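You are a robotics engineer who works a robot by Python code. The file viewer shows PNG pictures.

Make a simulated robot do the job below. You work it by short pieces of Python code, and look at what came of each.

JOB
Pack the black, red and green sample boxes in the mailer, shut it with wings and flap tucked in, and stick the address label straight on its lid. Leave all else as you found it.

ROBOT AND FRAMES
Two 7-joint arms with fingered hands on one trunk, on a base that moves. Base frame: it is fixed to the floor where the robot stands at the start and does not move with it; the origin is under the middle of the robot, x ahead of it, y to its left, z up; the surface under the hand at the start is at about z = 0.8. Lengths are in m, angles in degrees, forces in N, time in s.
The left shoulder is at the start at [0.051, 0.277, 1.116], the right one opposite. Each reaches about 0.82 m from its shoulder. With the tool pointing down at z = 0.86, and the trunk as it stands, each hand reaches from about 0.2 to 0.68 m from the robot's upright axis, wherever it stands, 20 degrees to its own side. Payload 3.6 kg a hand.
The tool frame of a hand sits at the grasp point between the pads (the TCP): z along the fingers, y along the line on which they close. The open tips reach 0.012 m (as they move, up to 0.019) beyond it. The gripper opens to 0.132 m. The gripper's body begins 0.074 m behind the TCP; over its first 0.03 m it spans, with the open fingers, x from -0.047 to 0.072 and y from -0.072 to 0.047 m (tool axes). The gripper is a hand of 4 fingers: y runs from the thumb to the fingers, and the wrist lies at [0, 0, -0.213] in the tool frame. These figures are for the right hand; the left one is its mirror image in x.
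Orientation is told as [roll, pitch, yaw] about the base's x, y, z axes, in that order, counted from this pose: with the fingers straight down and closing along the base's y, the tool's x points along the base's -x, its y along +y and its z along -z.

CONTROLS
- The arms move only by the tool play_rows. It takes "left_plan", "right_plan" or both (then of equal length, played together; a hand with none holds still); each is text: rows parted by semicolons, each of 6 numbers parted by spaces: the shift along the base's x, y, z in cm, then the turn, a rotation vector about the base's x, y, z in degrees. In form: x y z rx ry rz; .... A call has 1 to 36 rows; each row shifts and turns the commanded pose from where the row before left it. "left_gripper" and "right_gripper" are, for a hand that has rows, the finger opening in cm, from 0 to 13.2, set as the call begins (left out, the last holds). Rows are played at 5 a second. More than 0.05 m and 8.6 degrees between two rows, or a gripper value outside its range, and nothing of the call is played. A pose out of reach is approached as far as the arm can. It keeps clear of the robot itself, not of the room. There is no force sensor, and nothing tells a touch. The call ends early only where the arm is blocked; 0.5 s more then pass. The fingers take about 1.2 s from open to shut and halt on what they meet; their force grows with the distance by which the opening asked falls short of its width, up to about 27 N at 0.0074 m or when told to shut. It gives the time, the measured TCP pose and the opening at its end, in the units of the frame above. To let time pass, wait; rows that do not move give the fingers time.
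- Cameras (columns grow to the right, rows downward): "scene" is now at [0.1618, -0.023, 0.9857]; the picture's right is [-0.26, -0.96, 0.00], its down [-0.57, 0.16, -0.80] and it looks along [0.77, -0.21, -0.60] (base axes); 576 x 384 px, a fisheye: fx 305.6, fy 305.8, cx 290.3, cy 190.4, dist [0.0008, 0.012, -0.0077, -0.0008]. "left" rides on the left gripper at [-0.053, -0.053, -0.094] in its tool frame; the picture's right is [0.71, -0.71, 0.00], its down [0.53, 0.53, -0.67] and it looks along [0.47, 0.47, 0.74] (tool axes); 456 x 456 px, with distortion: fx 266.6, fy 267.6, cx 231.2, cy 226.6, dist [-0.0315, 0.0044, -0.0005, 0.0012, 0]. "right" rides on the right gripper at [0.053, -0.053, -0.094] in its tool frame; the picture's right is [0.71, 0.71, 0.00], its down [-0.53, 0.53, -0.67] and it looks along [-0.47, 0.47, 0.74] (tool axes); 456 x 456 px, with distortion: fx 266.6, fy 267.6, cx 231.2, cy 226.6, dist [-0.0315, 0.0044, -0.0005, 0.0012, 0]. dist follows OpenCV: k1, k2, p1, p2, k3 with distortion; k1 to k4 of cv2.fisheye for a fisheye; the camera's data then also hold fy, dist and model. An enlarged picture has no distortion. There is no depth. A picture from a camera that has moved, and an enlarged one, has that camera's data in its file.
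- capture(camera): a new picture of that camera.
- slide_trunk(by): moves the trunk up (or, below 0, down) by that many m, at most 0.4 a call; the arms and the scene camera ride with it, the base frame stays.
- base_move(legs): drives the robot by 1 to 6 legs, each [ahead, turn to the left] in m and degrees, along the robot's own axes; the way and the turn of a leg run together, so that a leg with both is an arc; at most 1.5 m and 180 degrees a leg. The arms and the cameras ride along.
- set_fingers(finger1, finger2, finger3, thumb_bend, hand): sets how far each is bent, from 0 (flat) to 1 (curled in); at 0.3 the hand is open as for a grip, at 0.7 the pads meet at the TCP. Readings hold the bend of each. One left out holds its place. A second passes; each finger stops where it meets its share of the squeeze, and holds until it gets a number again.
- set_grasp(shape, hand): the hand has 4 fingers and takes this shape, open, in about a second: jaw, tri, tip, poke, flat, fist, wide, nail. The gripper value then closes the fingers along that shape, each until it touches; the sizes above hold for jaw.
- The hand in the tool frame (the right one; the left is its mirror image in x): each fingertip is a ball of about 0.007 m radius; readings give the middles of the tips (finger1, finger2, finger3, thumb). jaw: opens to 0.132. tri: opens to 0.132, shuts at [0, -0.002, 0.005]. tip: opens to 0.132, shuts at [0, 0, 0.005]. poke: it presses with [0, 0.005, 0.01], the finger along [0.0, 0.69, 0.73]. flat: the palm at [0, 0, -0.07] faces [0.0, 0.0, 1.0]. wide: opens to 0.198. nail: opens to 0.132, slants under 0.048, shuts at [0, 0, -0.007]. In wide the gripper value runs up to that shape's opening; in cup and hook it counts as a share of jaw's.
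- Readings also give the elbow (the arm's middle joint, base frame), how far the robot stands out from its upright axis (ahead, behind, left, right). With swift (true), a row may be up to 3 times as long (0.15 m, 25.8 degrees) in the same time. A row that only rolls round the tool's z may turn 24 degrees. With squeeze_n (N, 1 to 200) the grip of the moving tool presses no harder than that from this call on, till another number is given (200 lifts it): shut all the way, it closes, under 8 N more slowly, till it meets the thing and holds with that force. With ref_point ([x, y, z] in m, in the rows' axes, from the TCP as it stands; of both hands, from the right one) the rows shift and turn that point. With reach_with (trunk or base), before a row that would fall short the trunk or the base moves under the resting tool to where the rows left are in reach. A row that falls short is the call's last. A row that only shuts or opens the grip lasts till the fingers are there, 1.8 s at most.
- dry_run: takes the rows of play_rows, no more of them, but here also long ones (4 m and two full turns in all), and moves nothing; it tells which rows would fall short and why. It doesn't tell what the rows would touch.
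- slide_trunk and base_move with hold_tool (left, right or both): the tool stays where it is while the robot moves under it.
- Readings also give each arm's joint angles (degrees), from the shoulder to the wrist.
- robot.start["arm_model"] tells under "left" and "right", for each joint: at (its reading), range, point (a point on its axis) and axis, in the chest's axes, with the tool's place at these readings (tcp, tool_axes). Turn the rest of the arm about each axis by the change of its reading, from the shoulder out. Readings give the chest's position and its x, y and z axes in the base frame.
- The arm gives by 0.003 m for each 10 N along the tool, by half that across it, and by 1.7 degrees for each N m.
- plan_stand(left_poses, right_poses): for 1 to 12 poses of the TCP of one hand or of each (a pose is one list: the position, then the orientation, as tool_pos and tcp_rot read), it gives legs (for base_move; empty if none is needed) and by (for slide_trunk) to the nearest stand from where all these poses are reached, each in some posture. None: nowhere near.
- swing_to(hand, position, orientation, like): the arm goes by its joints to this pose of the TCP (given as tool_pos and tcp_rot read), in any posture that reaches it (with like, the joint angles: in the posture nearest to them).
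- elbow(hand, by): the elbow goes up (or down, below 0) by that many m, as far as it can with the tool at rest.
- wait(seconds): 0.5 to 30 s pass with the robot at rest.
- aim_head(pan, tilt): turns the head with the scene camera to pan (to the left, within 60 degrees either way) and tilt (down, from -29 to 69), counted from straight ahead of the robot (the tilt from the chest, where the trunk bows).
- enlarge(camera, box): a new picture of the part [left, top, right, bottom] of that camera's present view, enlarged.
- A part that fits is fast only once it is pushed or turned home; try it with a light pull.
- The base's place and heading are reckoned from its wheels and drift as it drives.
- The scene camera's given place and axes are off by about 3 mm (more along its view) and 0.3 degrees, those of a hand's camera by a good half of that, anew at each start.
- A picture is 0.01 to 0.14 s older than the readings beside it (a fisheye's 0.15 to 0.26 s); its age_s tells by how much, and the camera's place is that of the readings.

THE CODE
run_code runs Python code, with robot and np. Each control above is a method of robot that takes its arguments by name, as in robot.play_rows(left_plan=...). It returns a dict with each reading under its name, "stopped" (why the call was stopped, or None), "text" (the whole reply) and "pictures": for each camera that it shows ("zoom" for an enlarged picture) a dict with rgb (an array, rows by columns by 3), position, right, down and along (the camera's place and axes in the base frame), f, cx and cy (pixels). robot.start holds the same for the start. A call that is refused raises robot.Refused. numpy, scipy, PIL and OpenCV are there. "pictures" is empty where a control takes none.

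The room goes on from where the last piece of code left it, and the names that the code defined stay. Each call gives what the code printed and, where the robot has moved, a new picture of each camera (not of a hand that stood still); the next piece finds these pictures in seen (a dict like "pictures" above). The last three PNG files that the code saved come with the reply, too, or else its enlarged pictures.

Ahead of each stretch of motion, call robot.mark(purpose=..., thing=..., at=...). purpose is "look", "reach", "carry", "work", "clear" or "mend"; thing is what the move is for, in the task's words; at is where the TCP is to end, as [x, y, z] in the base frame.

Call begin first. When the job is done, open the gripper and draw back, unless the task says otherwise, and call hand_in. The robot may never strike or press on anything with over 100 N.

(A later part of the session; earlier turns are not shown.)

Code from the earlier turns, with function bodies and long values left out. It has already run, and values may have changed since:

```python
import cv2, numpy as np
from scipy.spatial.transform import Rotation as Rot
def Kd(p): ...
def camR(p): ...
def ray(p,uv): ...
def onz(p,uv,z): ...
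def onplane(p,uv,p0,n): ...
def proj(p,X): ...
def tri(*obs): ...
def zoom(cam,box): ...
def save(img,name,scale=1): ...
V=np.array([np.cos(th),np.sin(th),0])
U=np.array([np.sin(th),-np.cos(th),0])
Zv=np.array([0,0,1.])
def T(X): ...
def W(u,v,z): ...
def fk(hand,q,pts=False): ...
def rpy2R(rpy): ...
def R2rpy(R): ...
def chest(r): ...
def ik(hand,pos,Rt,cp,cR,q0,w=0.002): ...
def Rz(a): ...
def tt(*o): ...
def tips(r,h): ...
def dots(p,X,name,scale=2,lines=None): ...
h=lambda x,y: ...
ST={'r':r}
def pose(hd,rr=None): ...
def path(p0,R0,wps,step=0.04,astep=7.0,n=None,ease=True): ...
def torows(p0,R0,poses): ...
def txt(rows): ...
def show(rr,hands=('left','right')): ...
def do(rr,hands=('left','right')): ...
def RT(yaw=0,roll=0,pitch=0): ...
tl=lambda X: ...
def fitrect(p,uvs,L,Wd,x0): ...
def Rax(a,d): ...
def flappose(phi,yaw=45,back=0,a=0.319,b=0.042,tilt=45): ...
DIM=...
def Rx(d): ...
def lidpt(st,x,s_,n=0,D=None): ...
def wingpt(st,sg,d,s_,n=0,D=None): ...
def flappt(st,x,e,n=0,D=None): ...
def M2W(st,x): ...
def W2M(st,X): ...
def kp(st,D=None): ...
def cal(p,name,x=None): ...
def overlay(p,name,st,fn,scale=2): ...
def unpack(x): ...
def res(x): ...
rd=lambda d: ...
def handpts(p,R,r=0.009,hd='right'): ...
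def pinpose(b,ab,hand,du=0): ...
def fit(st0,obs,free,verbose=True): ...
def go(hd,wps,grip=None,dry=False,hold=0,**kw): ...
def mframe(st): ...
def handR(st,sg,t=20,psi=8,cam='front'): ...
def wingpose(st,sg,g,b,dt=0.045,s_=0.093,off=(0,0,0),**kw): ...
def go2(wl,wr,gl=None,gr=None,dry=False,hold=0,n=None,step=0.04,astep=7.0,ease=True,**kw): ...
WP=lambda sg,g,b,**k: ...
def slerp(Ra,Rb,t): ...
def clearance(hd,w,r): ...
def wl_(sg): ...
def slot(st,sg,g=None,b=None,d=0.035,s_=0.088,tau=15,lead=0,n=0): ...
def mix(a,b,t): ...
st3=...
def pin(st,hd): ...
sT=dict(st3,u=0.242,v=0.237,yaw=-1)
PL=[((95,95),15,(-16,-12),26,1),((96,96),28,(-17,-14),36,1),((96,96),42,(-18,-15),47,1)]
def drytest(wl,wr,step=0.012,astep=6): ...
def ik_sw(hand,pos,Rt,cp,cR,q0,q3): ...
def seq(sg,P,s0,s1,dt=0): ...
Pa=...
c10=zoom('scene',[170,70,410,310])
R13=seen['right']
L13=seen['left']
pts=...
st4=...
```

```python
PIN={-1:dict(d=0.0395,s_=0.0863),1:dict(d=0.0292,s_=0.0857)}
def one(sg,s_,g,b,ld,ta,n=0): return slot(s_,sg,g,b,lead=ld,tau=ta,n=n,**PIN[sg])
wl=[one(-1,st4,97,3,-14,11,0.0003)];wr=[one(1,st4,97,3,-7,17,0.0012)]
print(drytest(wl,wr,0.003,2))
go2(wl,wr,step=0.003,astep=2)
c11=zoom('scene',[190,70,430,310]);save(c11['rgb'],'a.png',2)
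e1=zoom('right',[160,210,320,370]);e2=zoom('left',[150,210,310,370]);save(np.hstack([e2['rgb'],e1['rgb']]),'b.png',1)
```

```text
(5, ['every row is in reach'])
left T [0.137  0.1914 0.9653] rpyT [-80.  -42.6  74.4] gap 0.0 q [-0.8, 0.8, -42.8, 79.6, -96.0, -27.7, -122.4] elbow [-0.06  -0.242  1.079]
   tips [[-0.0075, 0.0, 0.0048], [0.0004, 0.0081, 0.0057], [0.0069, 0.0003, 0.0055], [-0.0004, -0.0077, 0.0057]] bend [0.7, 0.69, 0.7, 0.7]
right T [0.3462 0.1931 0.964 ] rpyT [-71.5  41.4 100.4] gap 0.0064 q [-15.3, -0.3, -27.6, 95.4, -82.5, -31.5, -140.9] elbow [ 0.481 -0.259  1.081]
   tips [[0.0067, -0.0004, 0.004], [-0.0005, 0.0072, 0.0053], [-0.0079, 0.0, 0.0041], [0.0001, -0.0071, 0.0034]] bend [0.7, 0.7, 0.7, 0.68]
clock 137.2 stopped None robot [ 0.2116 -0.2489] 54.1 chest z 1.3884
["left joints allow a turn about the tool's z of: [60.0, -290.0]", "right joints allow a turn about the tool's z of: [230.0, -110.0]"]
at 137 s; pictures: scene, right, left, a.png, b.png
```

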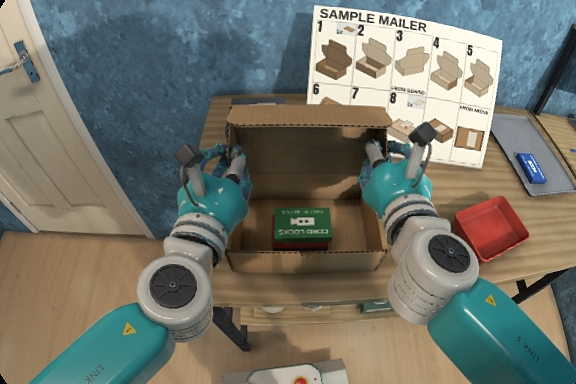

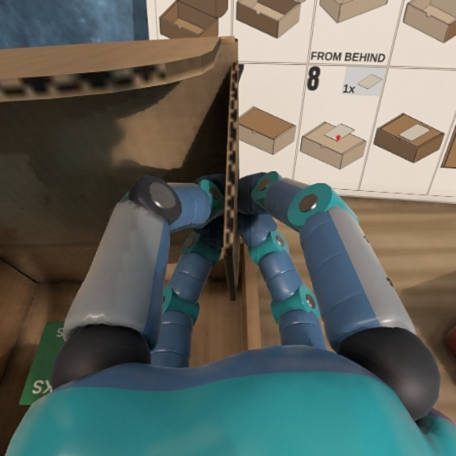

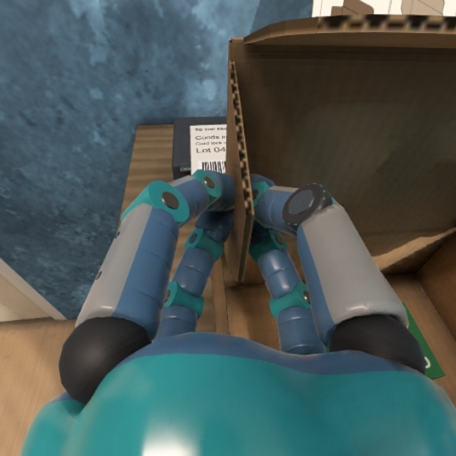

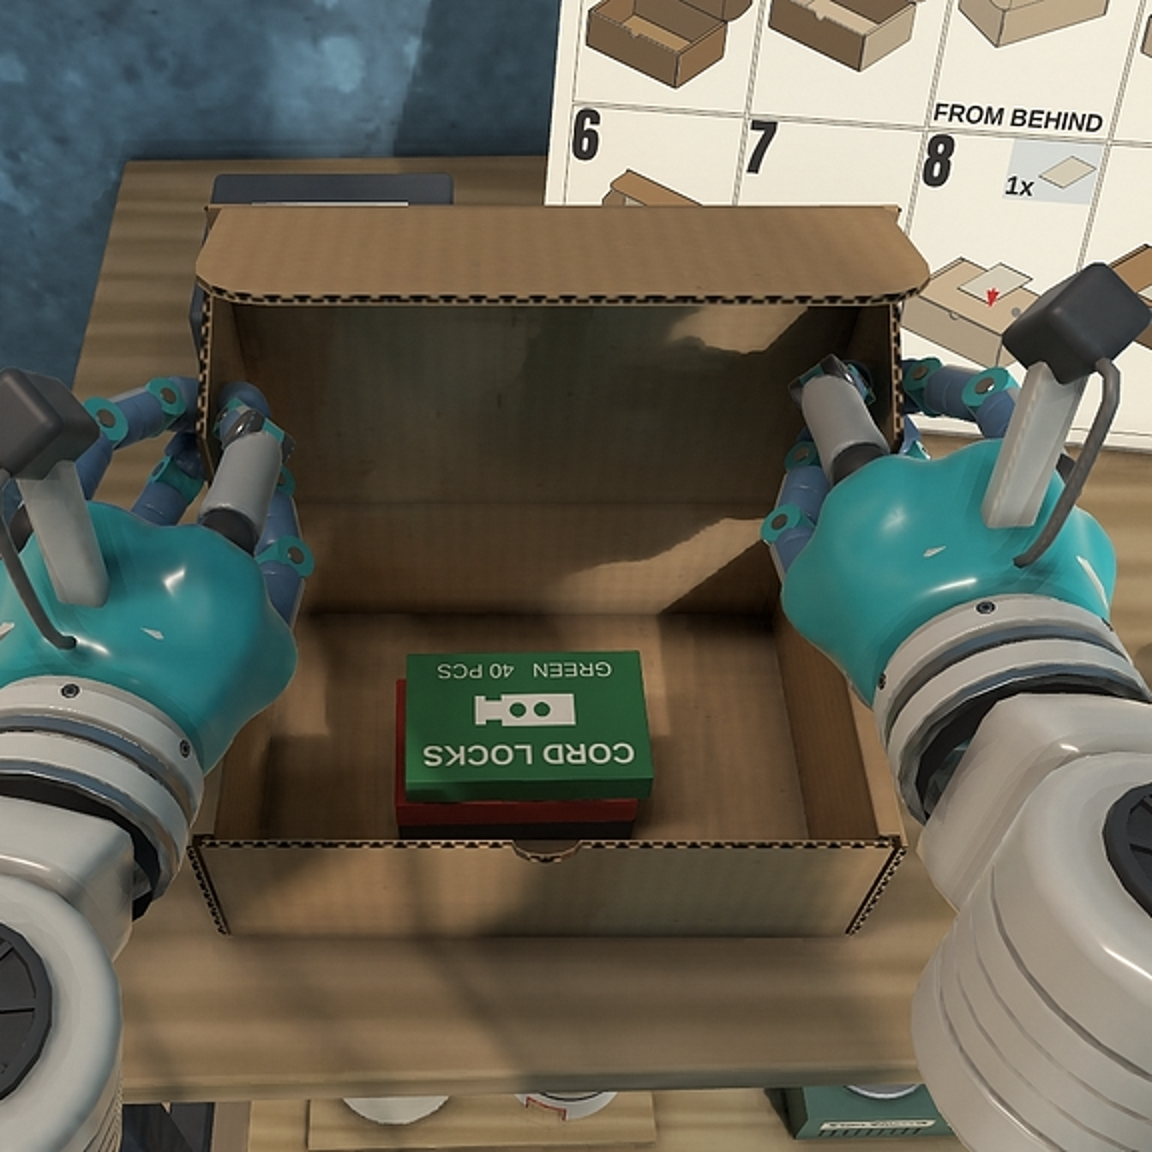

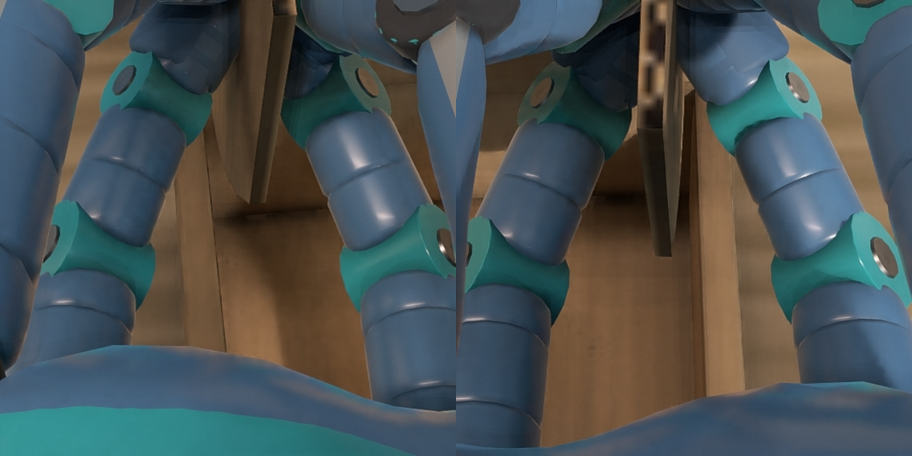

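```python
R14=seen['right'];L14=seen['left']
pts={'FL':h(188,845),'FR':h(908,848),'FbL':h(224,934),'FbR':h(852,935),'cL':h(205,208),'cR':h(902,206),'fcR':h(925,282),'fcL':h(200,286),'FiL':h(216,835),'FiR':h(877,837),'w1L':h(202,440),'w1R':h(898,440)}
st5=fit(dict(st4,gL=92,gR=92),[(c11,'scene',pts),(R14,'right',{'w1R':(229,253),'w2R':(232,300)}),(L14,'left',{'w1L':(249,235),'w2L':(241,281)})],['u','v','yaw','dz','b','f','gL','gR'])
print(pin(st5,'left'),pin(st5,'right'))
for b,ta in((15,25),(28,36),(36,42),(42,47),(42,42),(42,52)):
  for hd,sg,ld in(('left',-1,-16),('right',1,-14)):
    s2=dict(st5,b=b);p,R=one(sg,s2,95,b,ld,ta);H=handpts(p,R,0.007,hd)
    X=[np.linspace(H[4*i+j],H[4*i+j+1],5) for i in range(4) for j in range(3)];X=np.array([W2M(s2,x) for x in np.vstack(X)])
    F=np.array([flappt(s2,x,e) for x in np.linspace(-0.099,0.099,67) for e in np.linspace(0,0.068,24) if abs(x)<0.077 or e<0.046 or np.hypot(abs(x)-0.077,e-0.046)<0.022])
    rim=np.array([[sg*x,y,DIM['H']] for x in(0.107,0.116) for y in np.linspace(-0.147,0,40)]+[[x,-0.147,DIM['H']] for x in np.linspace(-0.116,0.116,60)])
    dist=lambda A,B:np.linalg.norm(A[:,None]-B[None],axis=2).min()
    body=np.array([W2M(s2,p+R@np.array([0,0,z])) for z in np.linspace(-0.085,-0.23,12)])
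    print(b,ta,hd,'finger-flap %.3f finger-rim %.3f body axis-rim %.3f body axis-flap %.3f wrist'%(dist(X,F),dist(X,rim),dist(body,rim),dist(body,F)),body[-2].round(3))
```

```text
{'u': 0.243, 'v': 0.2356, 'yaw': -2.3938, 'b': 3.6779, 'f': 67.63, 'gL': 92.4252, 'gR': 92.8196, 'dz': 0.0021} [-1.   0.2  0.7 -0.8  0.   0.   0.3 -0.3 -0.4  0.4 -0.3  0.9 -0.5  0.3  1.5 -0.6 -0.6  0.7  1.   0.   0.9  0.3  1.5  0.2 -0.7  0.9 -0.4 -0.3 -0.1 -7.2 -1.
 -0.6]
(array([0.0391, 0.0877, 0.0012]), 'tau', np.float64(11.1), 'lead', np.float64(-8.7)) (array([0.0289, 0.0853, 0.0022]), 'tau', np.float64(17.5), 'lead', np.float64(-3.0))
15 25 left finger-flap 0.034 finger-rim 0.054 body axis-rim 0.088 body axis-flap 0.080 wrist [-0.145 -0.274  0.987]
15 25 right finger-flap 0.031 finger-rim 0.056 body axis-rim 0.090 body axis-flap 0.072 wrist [ 0.138 -0.265  0.989]
28 36 left finger-flap 0.024 finger-rim 0.038 body axis-rim 0.071 body axis-flap 0.067 wrist [-0.146 -0.29   0.963]
28 36 right finger-flap 0.020 finger-rim 0.042 body axis-rim 0.074 body axis-flap 0.058 wrist [ 0.14  -0.282  0.968]
36 42 left finger-flap 0.018 finger-rim 0.026 body axis-rim 0.059 body axis-flap 0.060 wrist [-0.148 -0.297  0.944]
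36 42 right finger-flap 0.012 finger-rim 0.032 body axis-rim 0.062 body axis-flap 0.051 wrist [ 0.141 -0.29   0.95 ]
42 47 left finger-flap 0.013 finger-rim 0.016 body axis-rim 0.052 body axis-flap 0.054 wrist [-0.149 -0.302  0.931]
42 47 right finger-flap 0.007 finger-rim 0.024 body axis-rim 0.055 body axis-flap 0.046 wrist [ 0.142 -0.295  0.938]
42 42 left finger-flap 0.018 finger-rim 0.011 body axis-rim 0.046 body axis-flap 0.060 wrist [-0.148 -0.303  0.912]
42 42 right finger-flap 0.012 finger-rim 0.018 body axis-rim 0.048 body axis-flap 0.051 wrist [ 0.141 -0.296  0.919]
42 52 left finger-flap 0.007 finger-rim 0.021 body axis-rim 0.058 body axis-flap 0.049 wrist [-0.15  -0.3    0.949]
42 52 right finger-flap 0.002 finger-rim 0.027 body axis-rim 0.061 body axis-flap 0.040 wrist [ 0.143 -0.293  0.956]
at 137 s; pictures: none, as the robot has not moved
```

```python
PIN={-1:dict(d=0.0391,s_=0.0877),1:dict(d=0.0289,s_=0.0853)}
robot.mark(purpose='work',thing='mailer lid',at=list(one(1,st5,95,42,-12,43)[0]))
wl=[one(-1,st5,96,8,-13,15,0.0012),one(-1,st5,96,16,-14,22,0.0012),one(-1,st5,96,25,-15,30,0.0012)]
wr=[one(1,st5,96,8,-8,21,0.0022),one(1,st5,96,16,-10,26,0.0022),one(1,st5,96,25,-11,32,0.0022)]
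print(drytest(wl,wr,0.006,3))
go2(wl,wr,step=0.006,astep=3)
c12=zoom('scene',[190,80,430,320]);save(c12['rgb'],'a.png',2)
e1=zoom('right',[160,210,320,370]);e2=zoom('left',[150,210,310,370]);save(np.hstack([e2['rgb'],e1['rgb']]),'b.png',1)
```

```text
(8, ['every row is in reach'])
left T [0.1378 0.1646 0.9486] rpyT [-85.9 -41.7  75.8] gap 0.0 q [1.5, 6.2, -51.6, 75.5, -106.2, -35.8, -103.9] elbow [-0.087 -0.233  1.076]
   tips [[-0.0075, 0.0, 0.0048], [-0.0001, 0.0074, 0.0069], [0.0081, 0.0, 0.0046], [-0.0004, -0.0077, 0.0057]] bend [0.7, 0.68, 0.7, 0.7]
right T [0.345  0.1662 0.9501] rpyT [-82.8  41.   97.4] gap 0.006 q [-13.8, 9.0, -36.5, 89.0, -104.0, -37.9, -110.1] elbow [ 0.525 -0.252  1.084]
   tips [[0.0067, -0.0004, 0.004], [-0.0005, 0.0072, 0.0053], [-0.0092, 0.0004, 0.0049], [0.0004, -0.009, 0.0046]] bend [0.7, 0.7, 0.69, 0.68]
clock 139.3 stopped None robot [ 0.2116 -0.2489] 54.1 chest z 1.3896
["left joints allow a turn about the tool's z of: [100.0, -270.0]", "right joints allow a turn about the tool's z of: [280.0, -80.0]"]
at 139 s; pictures: scene, right, left, a.png, b.png
```

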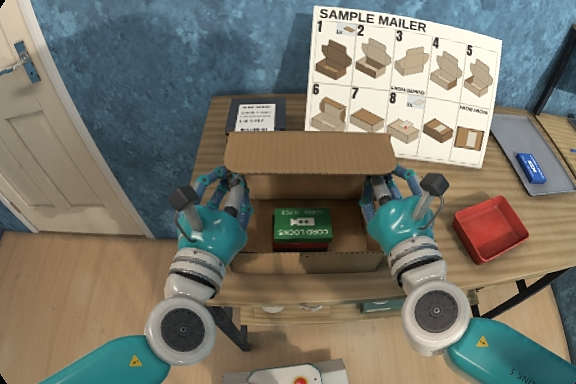

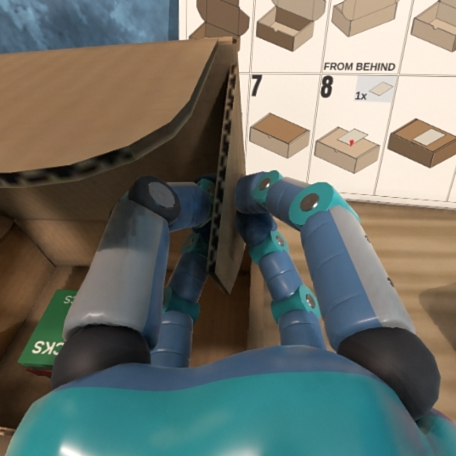

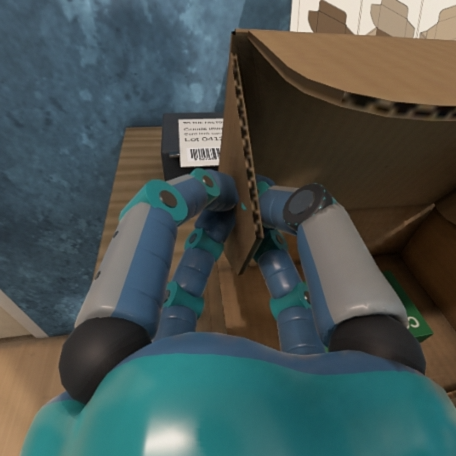

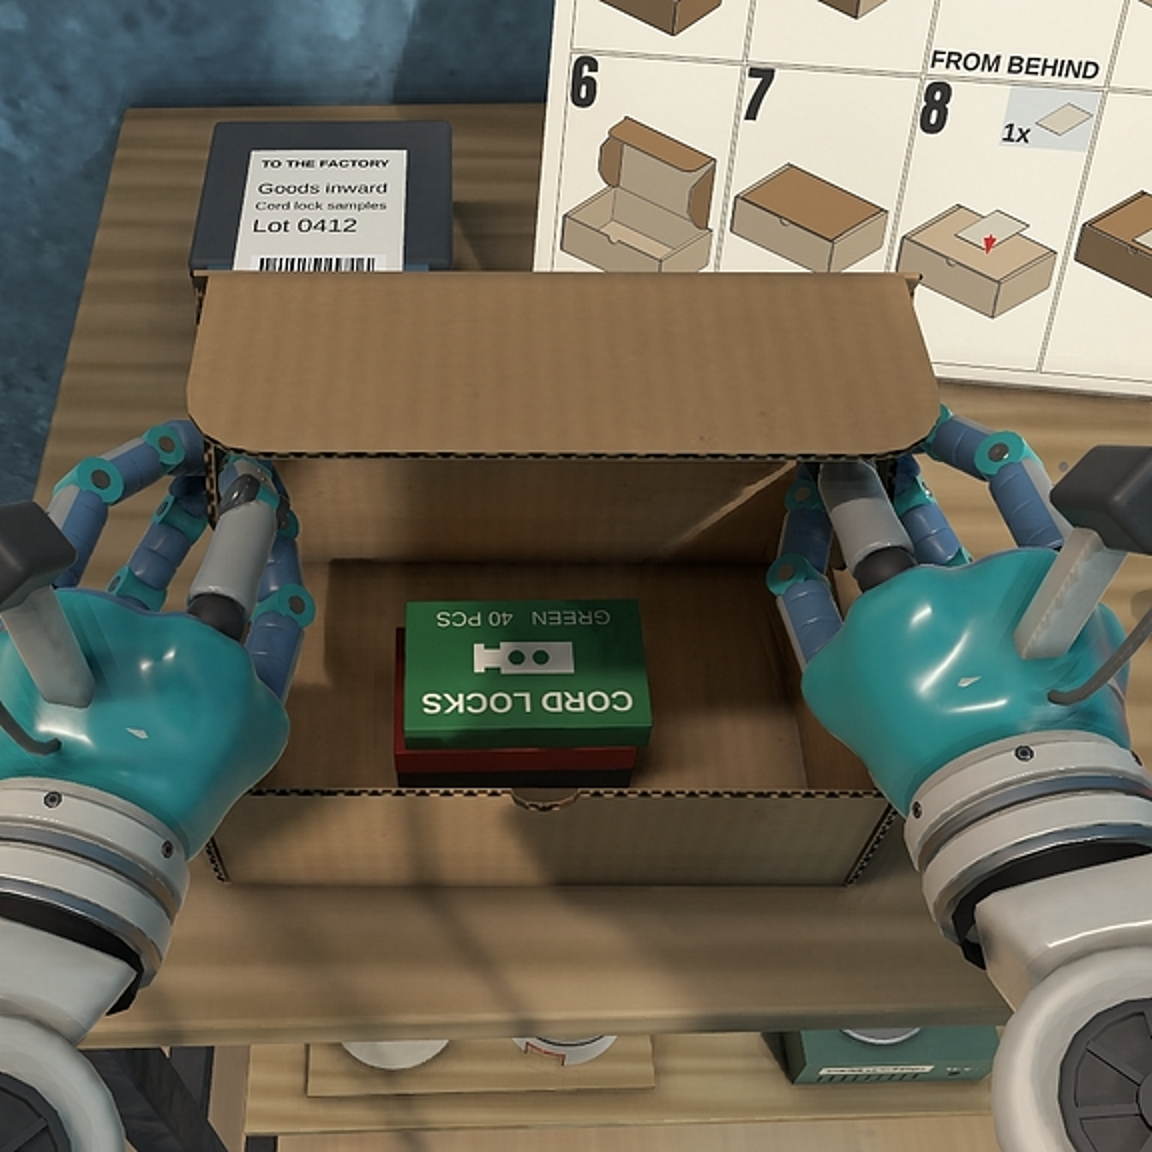

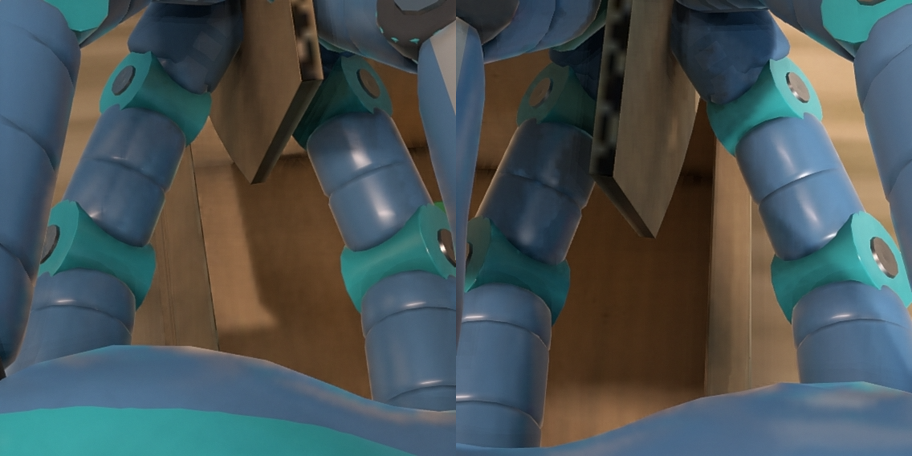

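```python
R15=seen['right'];L15=seen['left']
pts={'FbL':h(222,884),'FbR':h(851,886),'cL':h(194,271),'cR':h(921,275),'fcR':h(933,428),'fcL':h(193,417)}
st6=fit(dict(st5,b=25,gL=96,gR=96),[(c12,'scene',pts),(R15,'right',{'w1R':(210,272),'w2R':(229,294)}),(L15,'left',{'w1L':(261,238),'w2L':(240,274)})],['u','v','yaw','b','f','gL','gR'])
pl_,pr_=pin(st6,'left'),pin(st6,'right');print(pl_,pr_)
PIN={-1:dict(d=pl_[0][0],s_=pl_[0][1]),1:dict(d=pr_[0][0],s_=pr_[0][1])}
wl=[one(-1,st6,st6['gL'],b,pl_[4],ta,pl_[0][2]) for b,ta in((31,35),(37,40),(43,45.5))]
wr=[one(1,st6,st6['gR'],b,pr_[4],ta,pr_[0][2]) for b,ta in((31,36),(37,40),(43,44))]
print(drytest(wl,wr,0.006,3),T(wl[-1][0]),T(wr[-1][0]))
assert abs(st6['b']-25)<4
go2(wl,wr,step=0.006,astep=3)
c13=zoom('scene',[190,80,430,320]);save(c13['rgb'],'a.png',2)
e1=zoom('right',[160,210,320,370]);e2=zoom('left',[150,210,310,370]);save(np.hstack([e2['rgb'],e1['rgb']]),'b.png',1)
```

```text
{'u': 0.2432, 'v': 0.2326, 'yaw': -2.7115, 'b': 20.8602, 'f': 63.5324, 'gL': 95.6612, 'gR': 93.0659, 'dz': 0.0021} [-0.2  0.1 -0.1  0.7 -1.4  1.6  0.3  1.1  0.5 -1.   0.6  1.2  0.9 -0.  -0.7 -0.7 -0.6 -1.9  0.1 -2.1]
(array([0.0401, 0.0886, 0.0013]), 'tau', np.float64(24.4), 'lead', np.float64(-13.9)) (array([0.0288, 0.0858, 0.0019]), 'tau', np.float64(26.5), 'lead', np.float64(-8.1))
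(8, ['every row is in reach']) [0.1367 0.1439 0.9174] [0.344  0.1441 0.9229]
Traceback (most recent call last):
  File "code84", line 9, in <module>
    assert abs(st6['b']-25)<4
           ^^^^^^^^^^^^^^^^^^
AssertionError
at 139 s; pictures: scene
```

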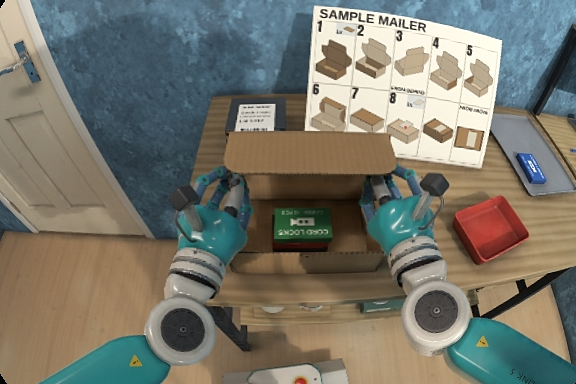

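```python
wl=[one(-1,st6,96.5,b,-15,ta,pl_[0][2]) for b,ta in((29,32),(37,39.5),(45,47))]
wr=[one(1,st6,94.5,b,-11,ta,pr_[0][2]) for b,ta in((29,33),(37,39),(45,45))]
go2(wl,wr,step=0.006,astep=3)
c13=zoom('scene',[190,80,430,320]);save(c13['rgb'],'a.png',2)
e1=zoom('right',[160,210,320,370]);e2=zoom('left',[150,210,310,370]);save(np.hstack([e2['rgb'],e1['rgb']]),'b.png',1)
```

```text
left T [0.1389 0.1418 0.9146] rpyT [-89.  -39.8  76.1] gap 0.0 q [4.4, 7.4, -59.1, 65.5, -113.0, -44.9, -88.5] elbow [-0.091 -0.221  1.081]
   tips [[-0.0076, 0.0003, 0.0045], [-0.0001, 0.0092, 0.0072], [0.0081, 0.0, 0.0046], [-0.0004, -0.0077, 0.0057]] bend [0.7, 0.68, 0.69, 0.7]
right T [0.3442 0.1406 0.9191] rpyT [-90.9  41.8  94.5] gap 0.0069 q [-9.8, 12.4, -45.0, 76.5, -115.5, -50.7, -92.4] elbow [ 0.538 -0.227  1.082]
   tips [[0.0078, -0.0006, 0.0051], [-0.0004, 0.0082, 0.005], [-0.0092, 0.0004, 0.0049], [0.0, -0.008, 0.0038]] bend [0.7, 0.69, 0.69, 0.67]
clock 141.5 stopped None robot [ 0.2116 -0.2489] 54.1 chest z 1.3903
["left joints allow a turn about the tool's z of: [110.0, -260.0]", "right joints allow a turn about the tool's z of: [260.0, -100.0]"]
at 142 s; pictures: scene, right, left, a.png, b.png
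```

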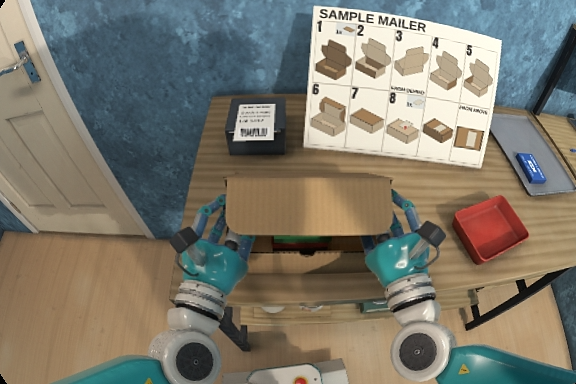

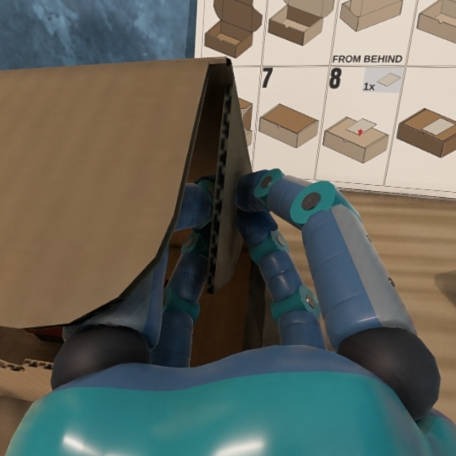

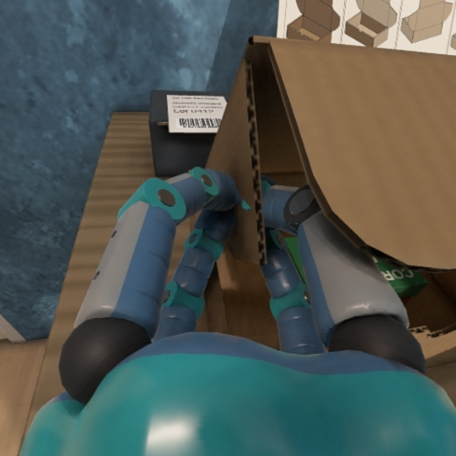

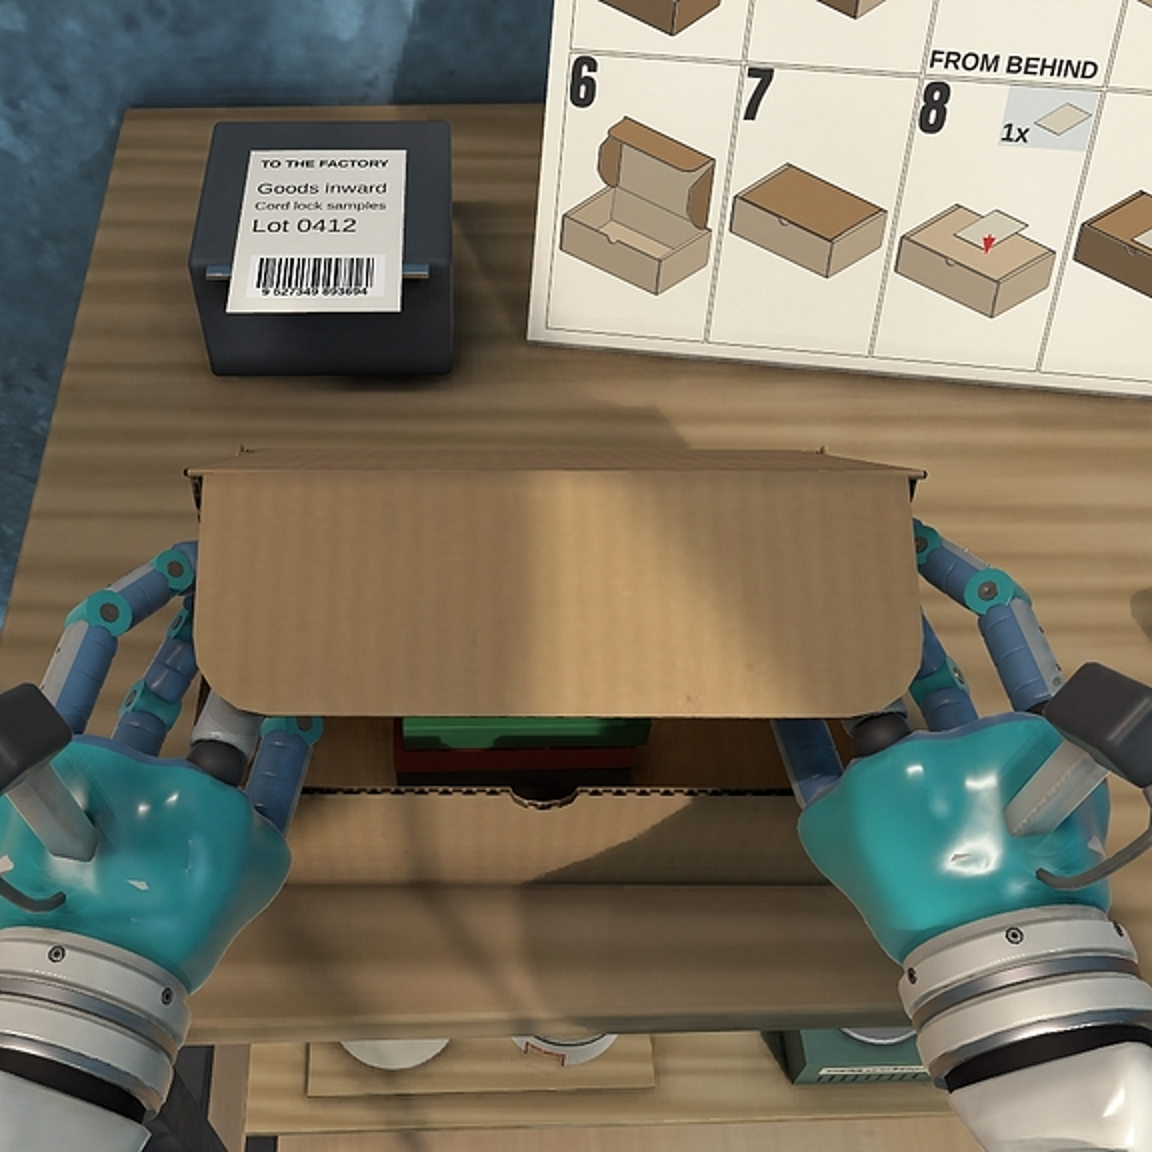

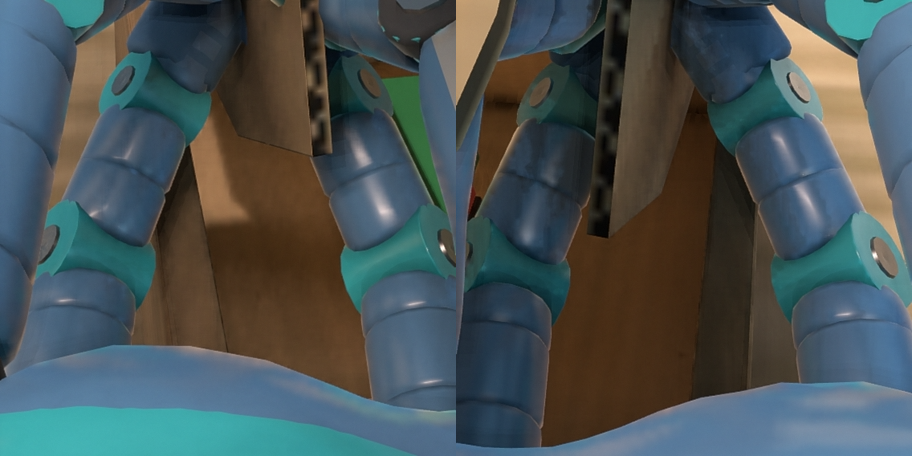

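```python
R16=seen['right'];L16=seen['left']
pts={'cL':h(185,472),'cR':h(926,474),'fcR':h(908,697),'fcL':h(212,694),'BL':h(240,447),'BR':h(824,449)}
st7=fit(dict(st6,b=44),[(c13,'scene',pts),(R16,'right',{'w1R':(211,293),'w2R':(232,277),'cR':(228,62)}),(L16,'left',{'w1L':(263,264),'w2L':(233,257),'cL':(252,40)})],['u','v','yaw','b','f','gL','gR'])
print(pin(st7,'left'),pin(st7,'right'))
overlay(c13,'scene',st7,'a.png')
from scipy.spatial import cKDTree
def clouds(s2):
    F=np.array([flappt(s2,x,e) for x in np.linspace(-0.099,0.099,100) for e in np.linspace(0,0.068,35) if abs(x)<0.077 or e<0.046 or np.hypot(abs(x)-0.077,e-0.046)<0.022])
    Ld=np.array([lidpt(s2,x,s_) for x in np.linspace(-0.104,0.104,70) for s_ in np.linspace(0,0.1416,48)])
    rim=np.array([[sg*x,y,DIM['H']-dz] for sg in(-1,1) for x in(0.107,0.1115,0.116) for y in np.linspace(-0.147,0,75) for dz in(0,0.005,0.01,0.02)]+[[x,y,DIM['H']-dz] for x in np.linspace(-0.116,0.116,116) for y in(-0.147,-0.144,0.001) for dz in(0,0.005,0.01,0.015,0.02)])
    lo=lambda d:np.interp(d,[0,0.0145,0.032,0.05,0.0647],[0,0.005,0.0165,0.035,0.0617]);hi=lambda d:np.interp(d,[0,0.0647],[0.134,0.1114])
    Wg=np.array([wingpt(s2,sg,d,s_) for sg in(-1,1) for d in np.linspace(0,0.0647,33) for s_ in np.linspace(lo(d),hi(d),40)])
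    return {k:cKDTree(v) for k,v in dict(flap=F,lid=Ld,rim=rim,wing=Wg).items()}
def clear(s2,CL,hd,p,R,r):
    H=handpts(p,R,r,hd);o,Rm=mframe(s2)
    X=(np.vstack([np.linspace(H[4*i+j],H[4*i+j+1],6) for i in range(4) for j in range(3)])-o)@Rm
    rad=np.tile(np.r_[np.linspace(.0095,.0095,6),np.linspace(.0095,.008,6),np.linspace(.008,.006,6)],4)
    B=(np.array([p+R@np.array([0,0,z]) for z in np.linspace(-0.105,-0.23,10)]+[H[-1],H[-2]])-o)@Rm;rb=np.r_[[0.04]*10,0.022,0.018]
    return {k:round(1000*min((t.query(X)[0]-rad).min(),(t.query(B)[0]-rb).min()),1) for k,t in CL.items()}
sR=dict(st7,gL=89,gR=89);CL=clouds(sR);CL7=clouds(st7)
for hd in('left','right'): print(hd,clear(st7,CL7,hd,*pose(hd),0.008))
o,Rm=mframe(st7)
def outpose(hd,x,y,z,yaw,pitch):
    sg=1 if hd=='right' else -1;p,R=pose(hd)
    return p+Rm@np.array([sg*x,y,z])/1000,Rz(sg*yaw)@Rax(Rm[:,0],-pitch)@R
for hd in('left','right'):
  for c in[(3,0,2,0,0),(3,0,4,5,0),(4,-10,6,10,0),(5,-20,8,15,0),(7,-30,8,20,0),(10,-42,8,22,2),(16,-56,8,22,4),(26,-72,12,22,6),(40,-85,25,22,10)]:
    print(hd,c,clear(sR,CL,hd,*outpose(hd,*c),0.017))
```

```text
{'u': 0.2436, 'v': 0.233, 'yaw': -2.4092, 'b': 44.5792, 'f': 66.1969, 'gL': 97.3476, 'gR': 92.9677, 'dz': 0.0021} [ 0.5  2.   0.8  1.4  0.8  0.1  0.4  0.9 -1.1  1.3  3.   0.4  1.1 -2.  -0.6 -1.9 -2.7  0.9 -1.2 -3.6  0.3 -4.2 -1.9 -3.9]
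(array([0.041 , 0.089 , 0.0012]), 'tau', np.float64(46.6), 'lead', np.float64(-16.0)) (array([0.0322, 0.087 , 0.0014]), 'tau', np.float64(44.2), 'lead', np.float64(-9.6))
left {'flap': np.float64(2.9), 'lid': np.float64(30.4), 'rim': np.float64(0.3), 'wing': np.float64(-1.7)}
right {'flap': np.float64(1.8), 'lid': np.float64(22.6), 'rim': np.float64(3.0), 'wing': np.float64(-1.7)}
left (3, 0, 2, 0, 0) {'flap': np.float64(0.4), 'lid': np.float64(25.6), 'rim': np.float64(0.5), 'wing': np.float64(2.9)}
left (3, 0, 4, 5, 0) {'flap': np.float64(-1.1), 'lid': np.float64(24.0), 'rim': np.float64(1.9), 'wing': np.float64(2.4)}
left (4, -10, 6, 10, 0) {'flap': np.float64(-4.0), 'lid': np.float64(28.8), 'rim': np.float64(5.4), 'wing': np.float64(2.7)}
left (5, -20, 8, 15, 0) {'flap': np.float64(-3.6), 'lid': np.float64(33.7), 'rim': np.float64(11.2), 'wing': np.float64(2.9)}
left (7, -30, 8, 20, 0) {'flap': np.float64(2.7), 'lid': np.float64(40.3), 'rim': np.float64(15.2), 'wing': np.float64(4.0)}
left (10, -42, 8, 22, 2) {'flap': np.float64(7.4), 'lid': np.float64(48.9), 'rim': np.float64(19.4), 'wing': np.float64(8.3)}
left (16, -56, 8, 22, 4) {'flap': np.float64(15.5), 'lid': np.float64(60.1), 'rim': np.float64(23.2), 'wing': np.float64(21.2)}
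left (26, -72, 12, 22, 6) {'flap': np.float64(26.4), 'lid': np.float64(72.1), 'rim': np.float64(34.3), 'wing': np.float64(39.8)}
left (40, -85, 25, 22, 10) {'flap': np.float64(37.9), 'lid': np.float64(82.0), 'rim': np.float64(56.6), 'wing': np.float64(60.8)}
right (3, 0, 2, 0, 0) {'flap': np.float64(-0.3), 'lid': np.float64(17.1), 'rim': np.float64(3.9), 'wing': np.float64(2.9)}
right (3, 0, 4, 5, 0) {'flap': np.float64(-1.9), 'lid': np.float64(16.5), 'rim': np.float64(5.7), 'wing': np.float64(3.1)}
right (4, -10, 6, 10, 0) {'flap': np.float64(-5.2), 'lid': np.float64(23.0), 'rim': np.float64(6.1), 'wing': np.float64(2.2)}
right (5, -20, 8, 15, 0) {'flap': np.float64(-7.0), 'lid': np.float64(27.6), 'rim': np.float64(10.2), 'wing': np.float64(1.4)}
right (7, -30, 8, 20, 0) {'flap': np.float64(-0.7), 'lid': np.float64(34.0), 'rim': np.float64(14.5), 'wing': np.float64(0.8)}
right (10, -42, 8, 22, 2) {'flap': np.float64(3.9), 'lid': np.float64(42.5), 'rim': np.float64(20.2), 'wing': np.float64(3.7)}
right (16, -56, 8, 22, 4) {'flap': np.float64(11.5), 'lid': np.float64(53.9), 'rim': np.float64(26.6), 'wing': np.float64(17.3)}
right (26, -72, 12, 22, 6) {'flap': np.float64(23.0), 'lid': np.float64(66.3), 'rim': np.float64(37.6), 'wing': np.float64(35.9)}
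right (40, -85, 25, 22, 10) {'flap': np.float64(35.9), 'lid': np.float64(76.6), 'rim': np.float64(57.4), 'wing': np.float64(56.5)}
at 142 s; pictures: a.png
```

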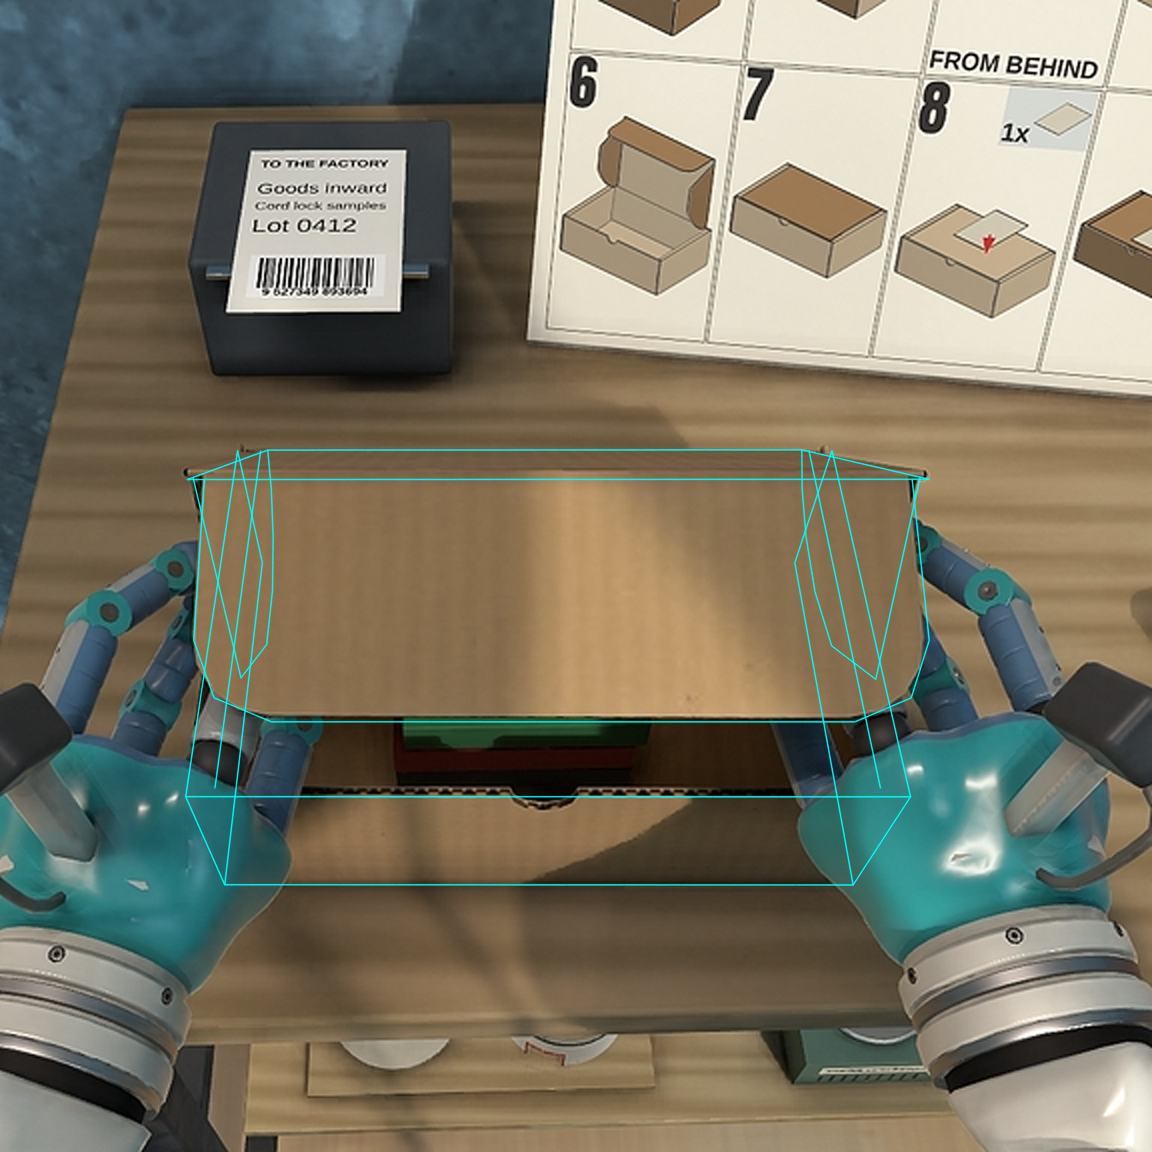

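```python
from scipy.optimize import minimize
print(robot.dry_run(left_plan='0 0 0 0 0 0',right_plan='0 0 0 0 0 0')['text'])
print(tips(ST['r'],'left').round(4).tolist(),tips(ST['r'],'right').round(4).tolist())
def outpose(hd,x,y,z,yaw,pitch,roll=0):
    sg=1 if hd=='right' else -1;p,R=pose(hd)
    return p+Rm@np.array([sg*x,y,z])/1000,Rz(sg*yaw)@Rax(Rm[:,0],-pitch)@R@Rz(sg*roll)
OUT={}
for hd in('left','right'):
    prev=np.array([3.,1,0,0,0]);OUT[hd]=[]
    for y in(0,-8,-16,-24,-32,-42,-54):
        def cost(a):
            c=clear(sR,CL,hd,*outpose(hd,a[0],y,*a[1:]),0.016)
            return sum(max(0,4-v)**2 for v in c.values())+0.06*np.sum((a-prev)**2*[1,1,.4,2,.6])
        best=min((minimize(cost,prev+d,method='Nelder-Mead',options=dict(maxfev=400,initial_simplex=np.vstack([prev+d,prev+d+np.eye(5)*3]))) for d in(0,np.array([1,0,5,0,0]))),key=lambda s_:s_.fun)
        prev=best.x;OUT[hd].append((prev[0],y,*prev[1:]));print(hd,y,prev.round(1),{k:float(v) for k,v in clear(sR,CL,hd,*outpose(hd,*OUT[hd][-1]),0.016).items()})
```

```text
every row is in reach
left fingertips at the last pose, as now bent (base frame): [[0.577, -0.144, 0.913], [0.58, -0.143, 0.901], [0.584, -0.154, 0.903], [0.584, -0.152, 0.913]]
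right fingertips at the last pose, as now bent (base frame): [[0.725, -0.275, 0.921], [0.725, -0.275, 0.91], [0.715, -0.268, 0.91], [0.716, -0.269, 0.922]]
[[0.572, -0.1382, 0.9192], [0.5741, -0.1368, 0.9075], [0.579, -0.1483, 0.9094], [0.5791, -0.1463, 0.9207]] [[0.7309, -0.2833, 0.9248], [0.7307, -0.2831, 0.9128], [0.7212, -0.2762, 0.9127], [0.7215, -0.2779, 0.9251]]
left 0 [ 5.   1.6  3.1 -3.1  7.3] {'flap': 2.1, 'lid': 26.1, 'rim': 2.2, 'wing': 2.3}
left -8 [ 5.3 -1.8  7.3 -0.3  7.9] {'flap': 1.8, 'lid': 34.1, 'rim': 2.0, 'wing': 1.8}
left -16 [ 5.8 -0.5 15.6 -1.1  3.8] {'flap': 3.1, 'lid': 37.9, 'rim': 3.5, 'wing': 2.2}
left -24 [ 6.1  0.2 13.9 -0.9  0.3] {'flap': 4.8, 'lid': 42.8, 'rim': 5.0, 'wing': 3.4}
left -32 [ 6.1  0.2 13.9 -0.9  0.3] {'flap': 7.4, 'lid': 48.3, 'rim': 8.0, 'wing': 4.3}
left -42 [ 6.1  0.2 13.9 -0.9  0.3] {'flap': 11.0, 'lid': 55.2, 'rim': 10.3, 'wing': 8.4}
left -54 [ 6.1  0.2 13.9 -0.9  0.3] {'flap': 15.7, 'lid': 63.6, 'rim': 10.8, 'wing': 16.6}
right 0 [ 1.8  0.9  7.7 -1.   1.2] {'flap': 2.4, 'lid': 19.4, 'rim': 2.6, 'wing': 3.5}
right -8 [ 1.5 -1.   7.2 -1.9  6. ] {'flap': 1.4, 'lid': 25.7, 'rim': 1.9, 'wing': 2.9}
right -16 [ 1.7 -6.8 11.   1.8  9.2] {'flap': 1.9, 'lid': 34.9, 'rim': 2.1, 'wing': 2.0}
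right -24 [ 2.2 -6.  18.1  0.7  6.4] {'flap': 3.2, 'lid': 39.2, 'rim': 3.4, 'wing': 2.1}
right -32 [ 2.5 -5.2 16.8  1.2  3.2] {'flap': 4.7, 'lid': 43.9, 'rim': 5.3, 'wing': 3.2}
right -42 [ 2.5 -5.2 16.8  1.2  3.2] {'flap': 8.1, 'lid': 50.8, 'rim': 9.0, 'wing': 5.7}
right -54 [ 2.5 -5.2 16.8  1.2  3.2] {'flap': 12.9, 'lid': 59.2, 'rim': 9.2, 'wing': 10.9}
at 142 s; pictures: scene
```

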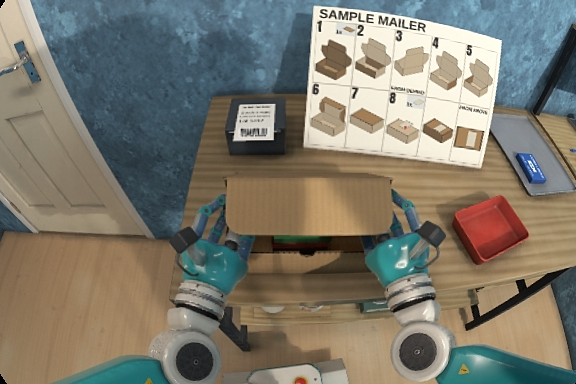

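```python
import re, ast
def cmdpose(hd):
    t=robot.dry_run(**{hd+'_plan':'0 0 0 0 0 0'})['text']
    X=np.array(ast.literal_eval([l for l in t.split('\n') if l.startswith(hd+' fingertips')][0].split(': ')[1]))
    dlt=(X-tips(ST['r'],hd)).mean(0);p,R=pose(hd)
    return p+dlt,Rot.from_rotvec(np.cross(R[:,2],dlt)/0.24).as_matrix()@R
def run2(W_,grip={},n=None,step=0.02,astep=6,hold=0,ease=True,start='cmd',**kw):
    S_={hd:(cmdpose(hd) if start=='cmd' else pose(hd)) for hd in W_}
    N=n or max(len(path(*S_[hd],w,step,astep,None,ease)) for hd,w in W_.items());a={}
    for hd,w in W_.items():
        rows=torows(*S_[hd],path(*S_[hd],w,step,astep,N,ease))
        a[hd+'_plan']=txt(np.r_[rows,np.zeros((hold,6))])
    t=robot.dry_run(**a)['text']
    if kw.pop('dry',False): print(N,t);return
    assert 'fall short' not in t,t
    for hd,g in grip.items(): a[hd+'_gripper']=g
    return do(robot.play_rows(**a,**kw),tuple(W_))
WOUT={hd:[outpose(hd,*c) for c in OUT[hd]] for hd in OUT}
robot.mark(purpose='clear',thing='mailer wings',at=list(WOUT['right'][-1][0]))
un={}
for hd,sg in(('left',-1),('right',1)):
    pc,Rc=cmdpose(hd);d=(WOUT[hd][0][0]-pc)@Rm[:,0];un[hd]=[(pc+d*Rm[:,0],Rc)];print(hd,d)
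run2(un,n=3,ease=False)
run2({hd:WOUT[hd][:1] for hd in WOUT},grip={'left':1.9,'right':1.9},n=4,ease=False)
c14=zoom('scene',[190,80,430,320]);save(c14['rgb'],'a.png',2)
```

```text
left -0.012754222749345697
right 0.011837566363678574
left T [0.1344 0.1414 0.9138] rpyT [-88.4 -40.1  74.8] gap 0.0 q [4.4, 8.8, -59.2, 66.8, -112.9, -43.7, -88.4] elbow [-0.103 -0.22   1.08 ]
   tips [[-0.0068, -0.0003, 0.004], [-0.0001, 0.0092, 0.0072], [0.0081, 0.0, 0.0046], [0.0004, -0.0078, 0.0059]] bend [0.7, 0.68, 0.69, 0.7]
right T [0.3464 0.141  0.9189] rpyT [-90.3  42.1  95.9] gap 0.0072 q [-10.1, 13.6, -45.0, 77.5, -115.3, -49.5, -92.4] elbow [ 0.542 -0.232  1.085]
   tips [[0.0069, -0.0002, 0.0042], [-0.0004, 0.0082, 0.005], [-0.0092, 0.0004, 0.0049], [0.0003, -0.0091, 0.004]] bend [0.7, 0.7, 0.69, 0.67]
clock 142.5 stopped None robot [ 0.2116 -0.2489] 54.1 chest z 1.3896
["left joints allow a turn about the tool's z of: [110.0, -260.0]", "right joints allow a turn about the tool's z of: [260.0, -100.0]"]
left T [0.1348 0.1411 0.9155] rpyT [-93.8 -32.2  74.2] gap 0.0182 q [8.0, 10.5, -64.3, 63.2, -116.2, -48.8, -72.7] elbow [-0.11  -0.204  1.082]
   tips [[-0.0159, 0.0004, 0.0047], [-0.0003, 0.0159, 0.0049], [0.0161, 0.0007, 0.0053], [-0.0001, -0.0163, 0.0062]] bend [0.65, 0.64, 0.64, 0.65]
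right T [0.3466 0.1409 0.9194] rpyT [-92.   40.1 102.5] gap 0.0186 q [-7.6, 19.4, -49.1, 77.9, -117.9, -48.3, -83.6] elbow [ 0.574 -0.216  1.09 ]
   tips [[0.0156, 0.0005, 0.0048], [0.0006, 0.0159, 0.0061], [-0.0158, -0.0006, 0.0052], [0.0002, -0.0163, 0.006]] bend [0.64, 0.64, 0.65, 0.64]
clock 144.5 stopped None robot [ 0.2116 -0.2489] 54.1 chest z 1.3901
["left joints allow a turn about the tool's z of: [120.0, -240.0]", "right joints allow a turn about the tool's z of: [260.0, -110.0]"]
at 145 s; pictures: scene, right, left, a.png
```

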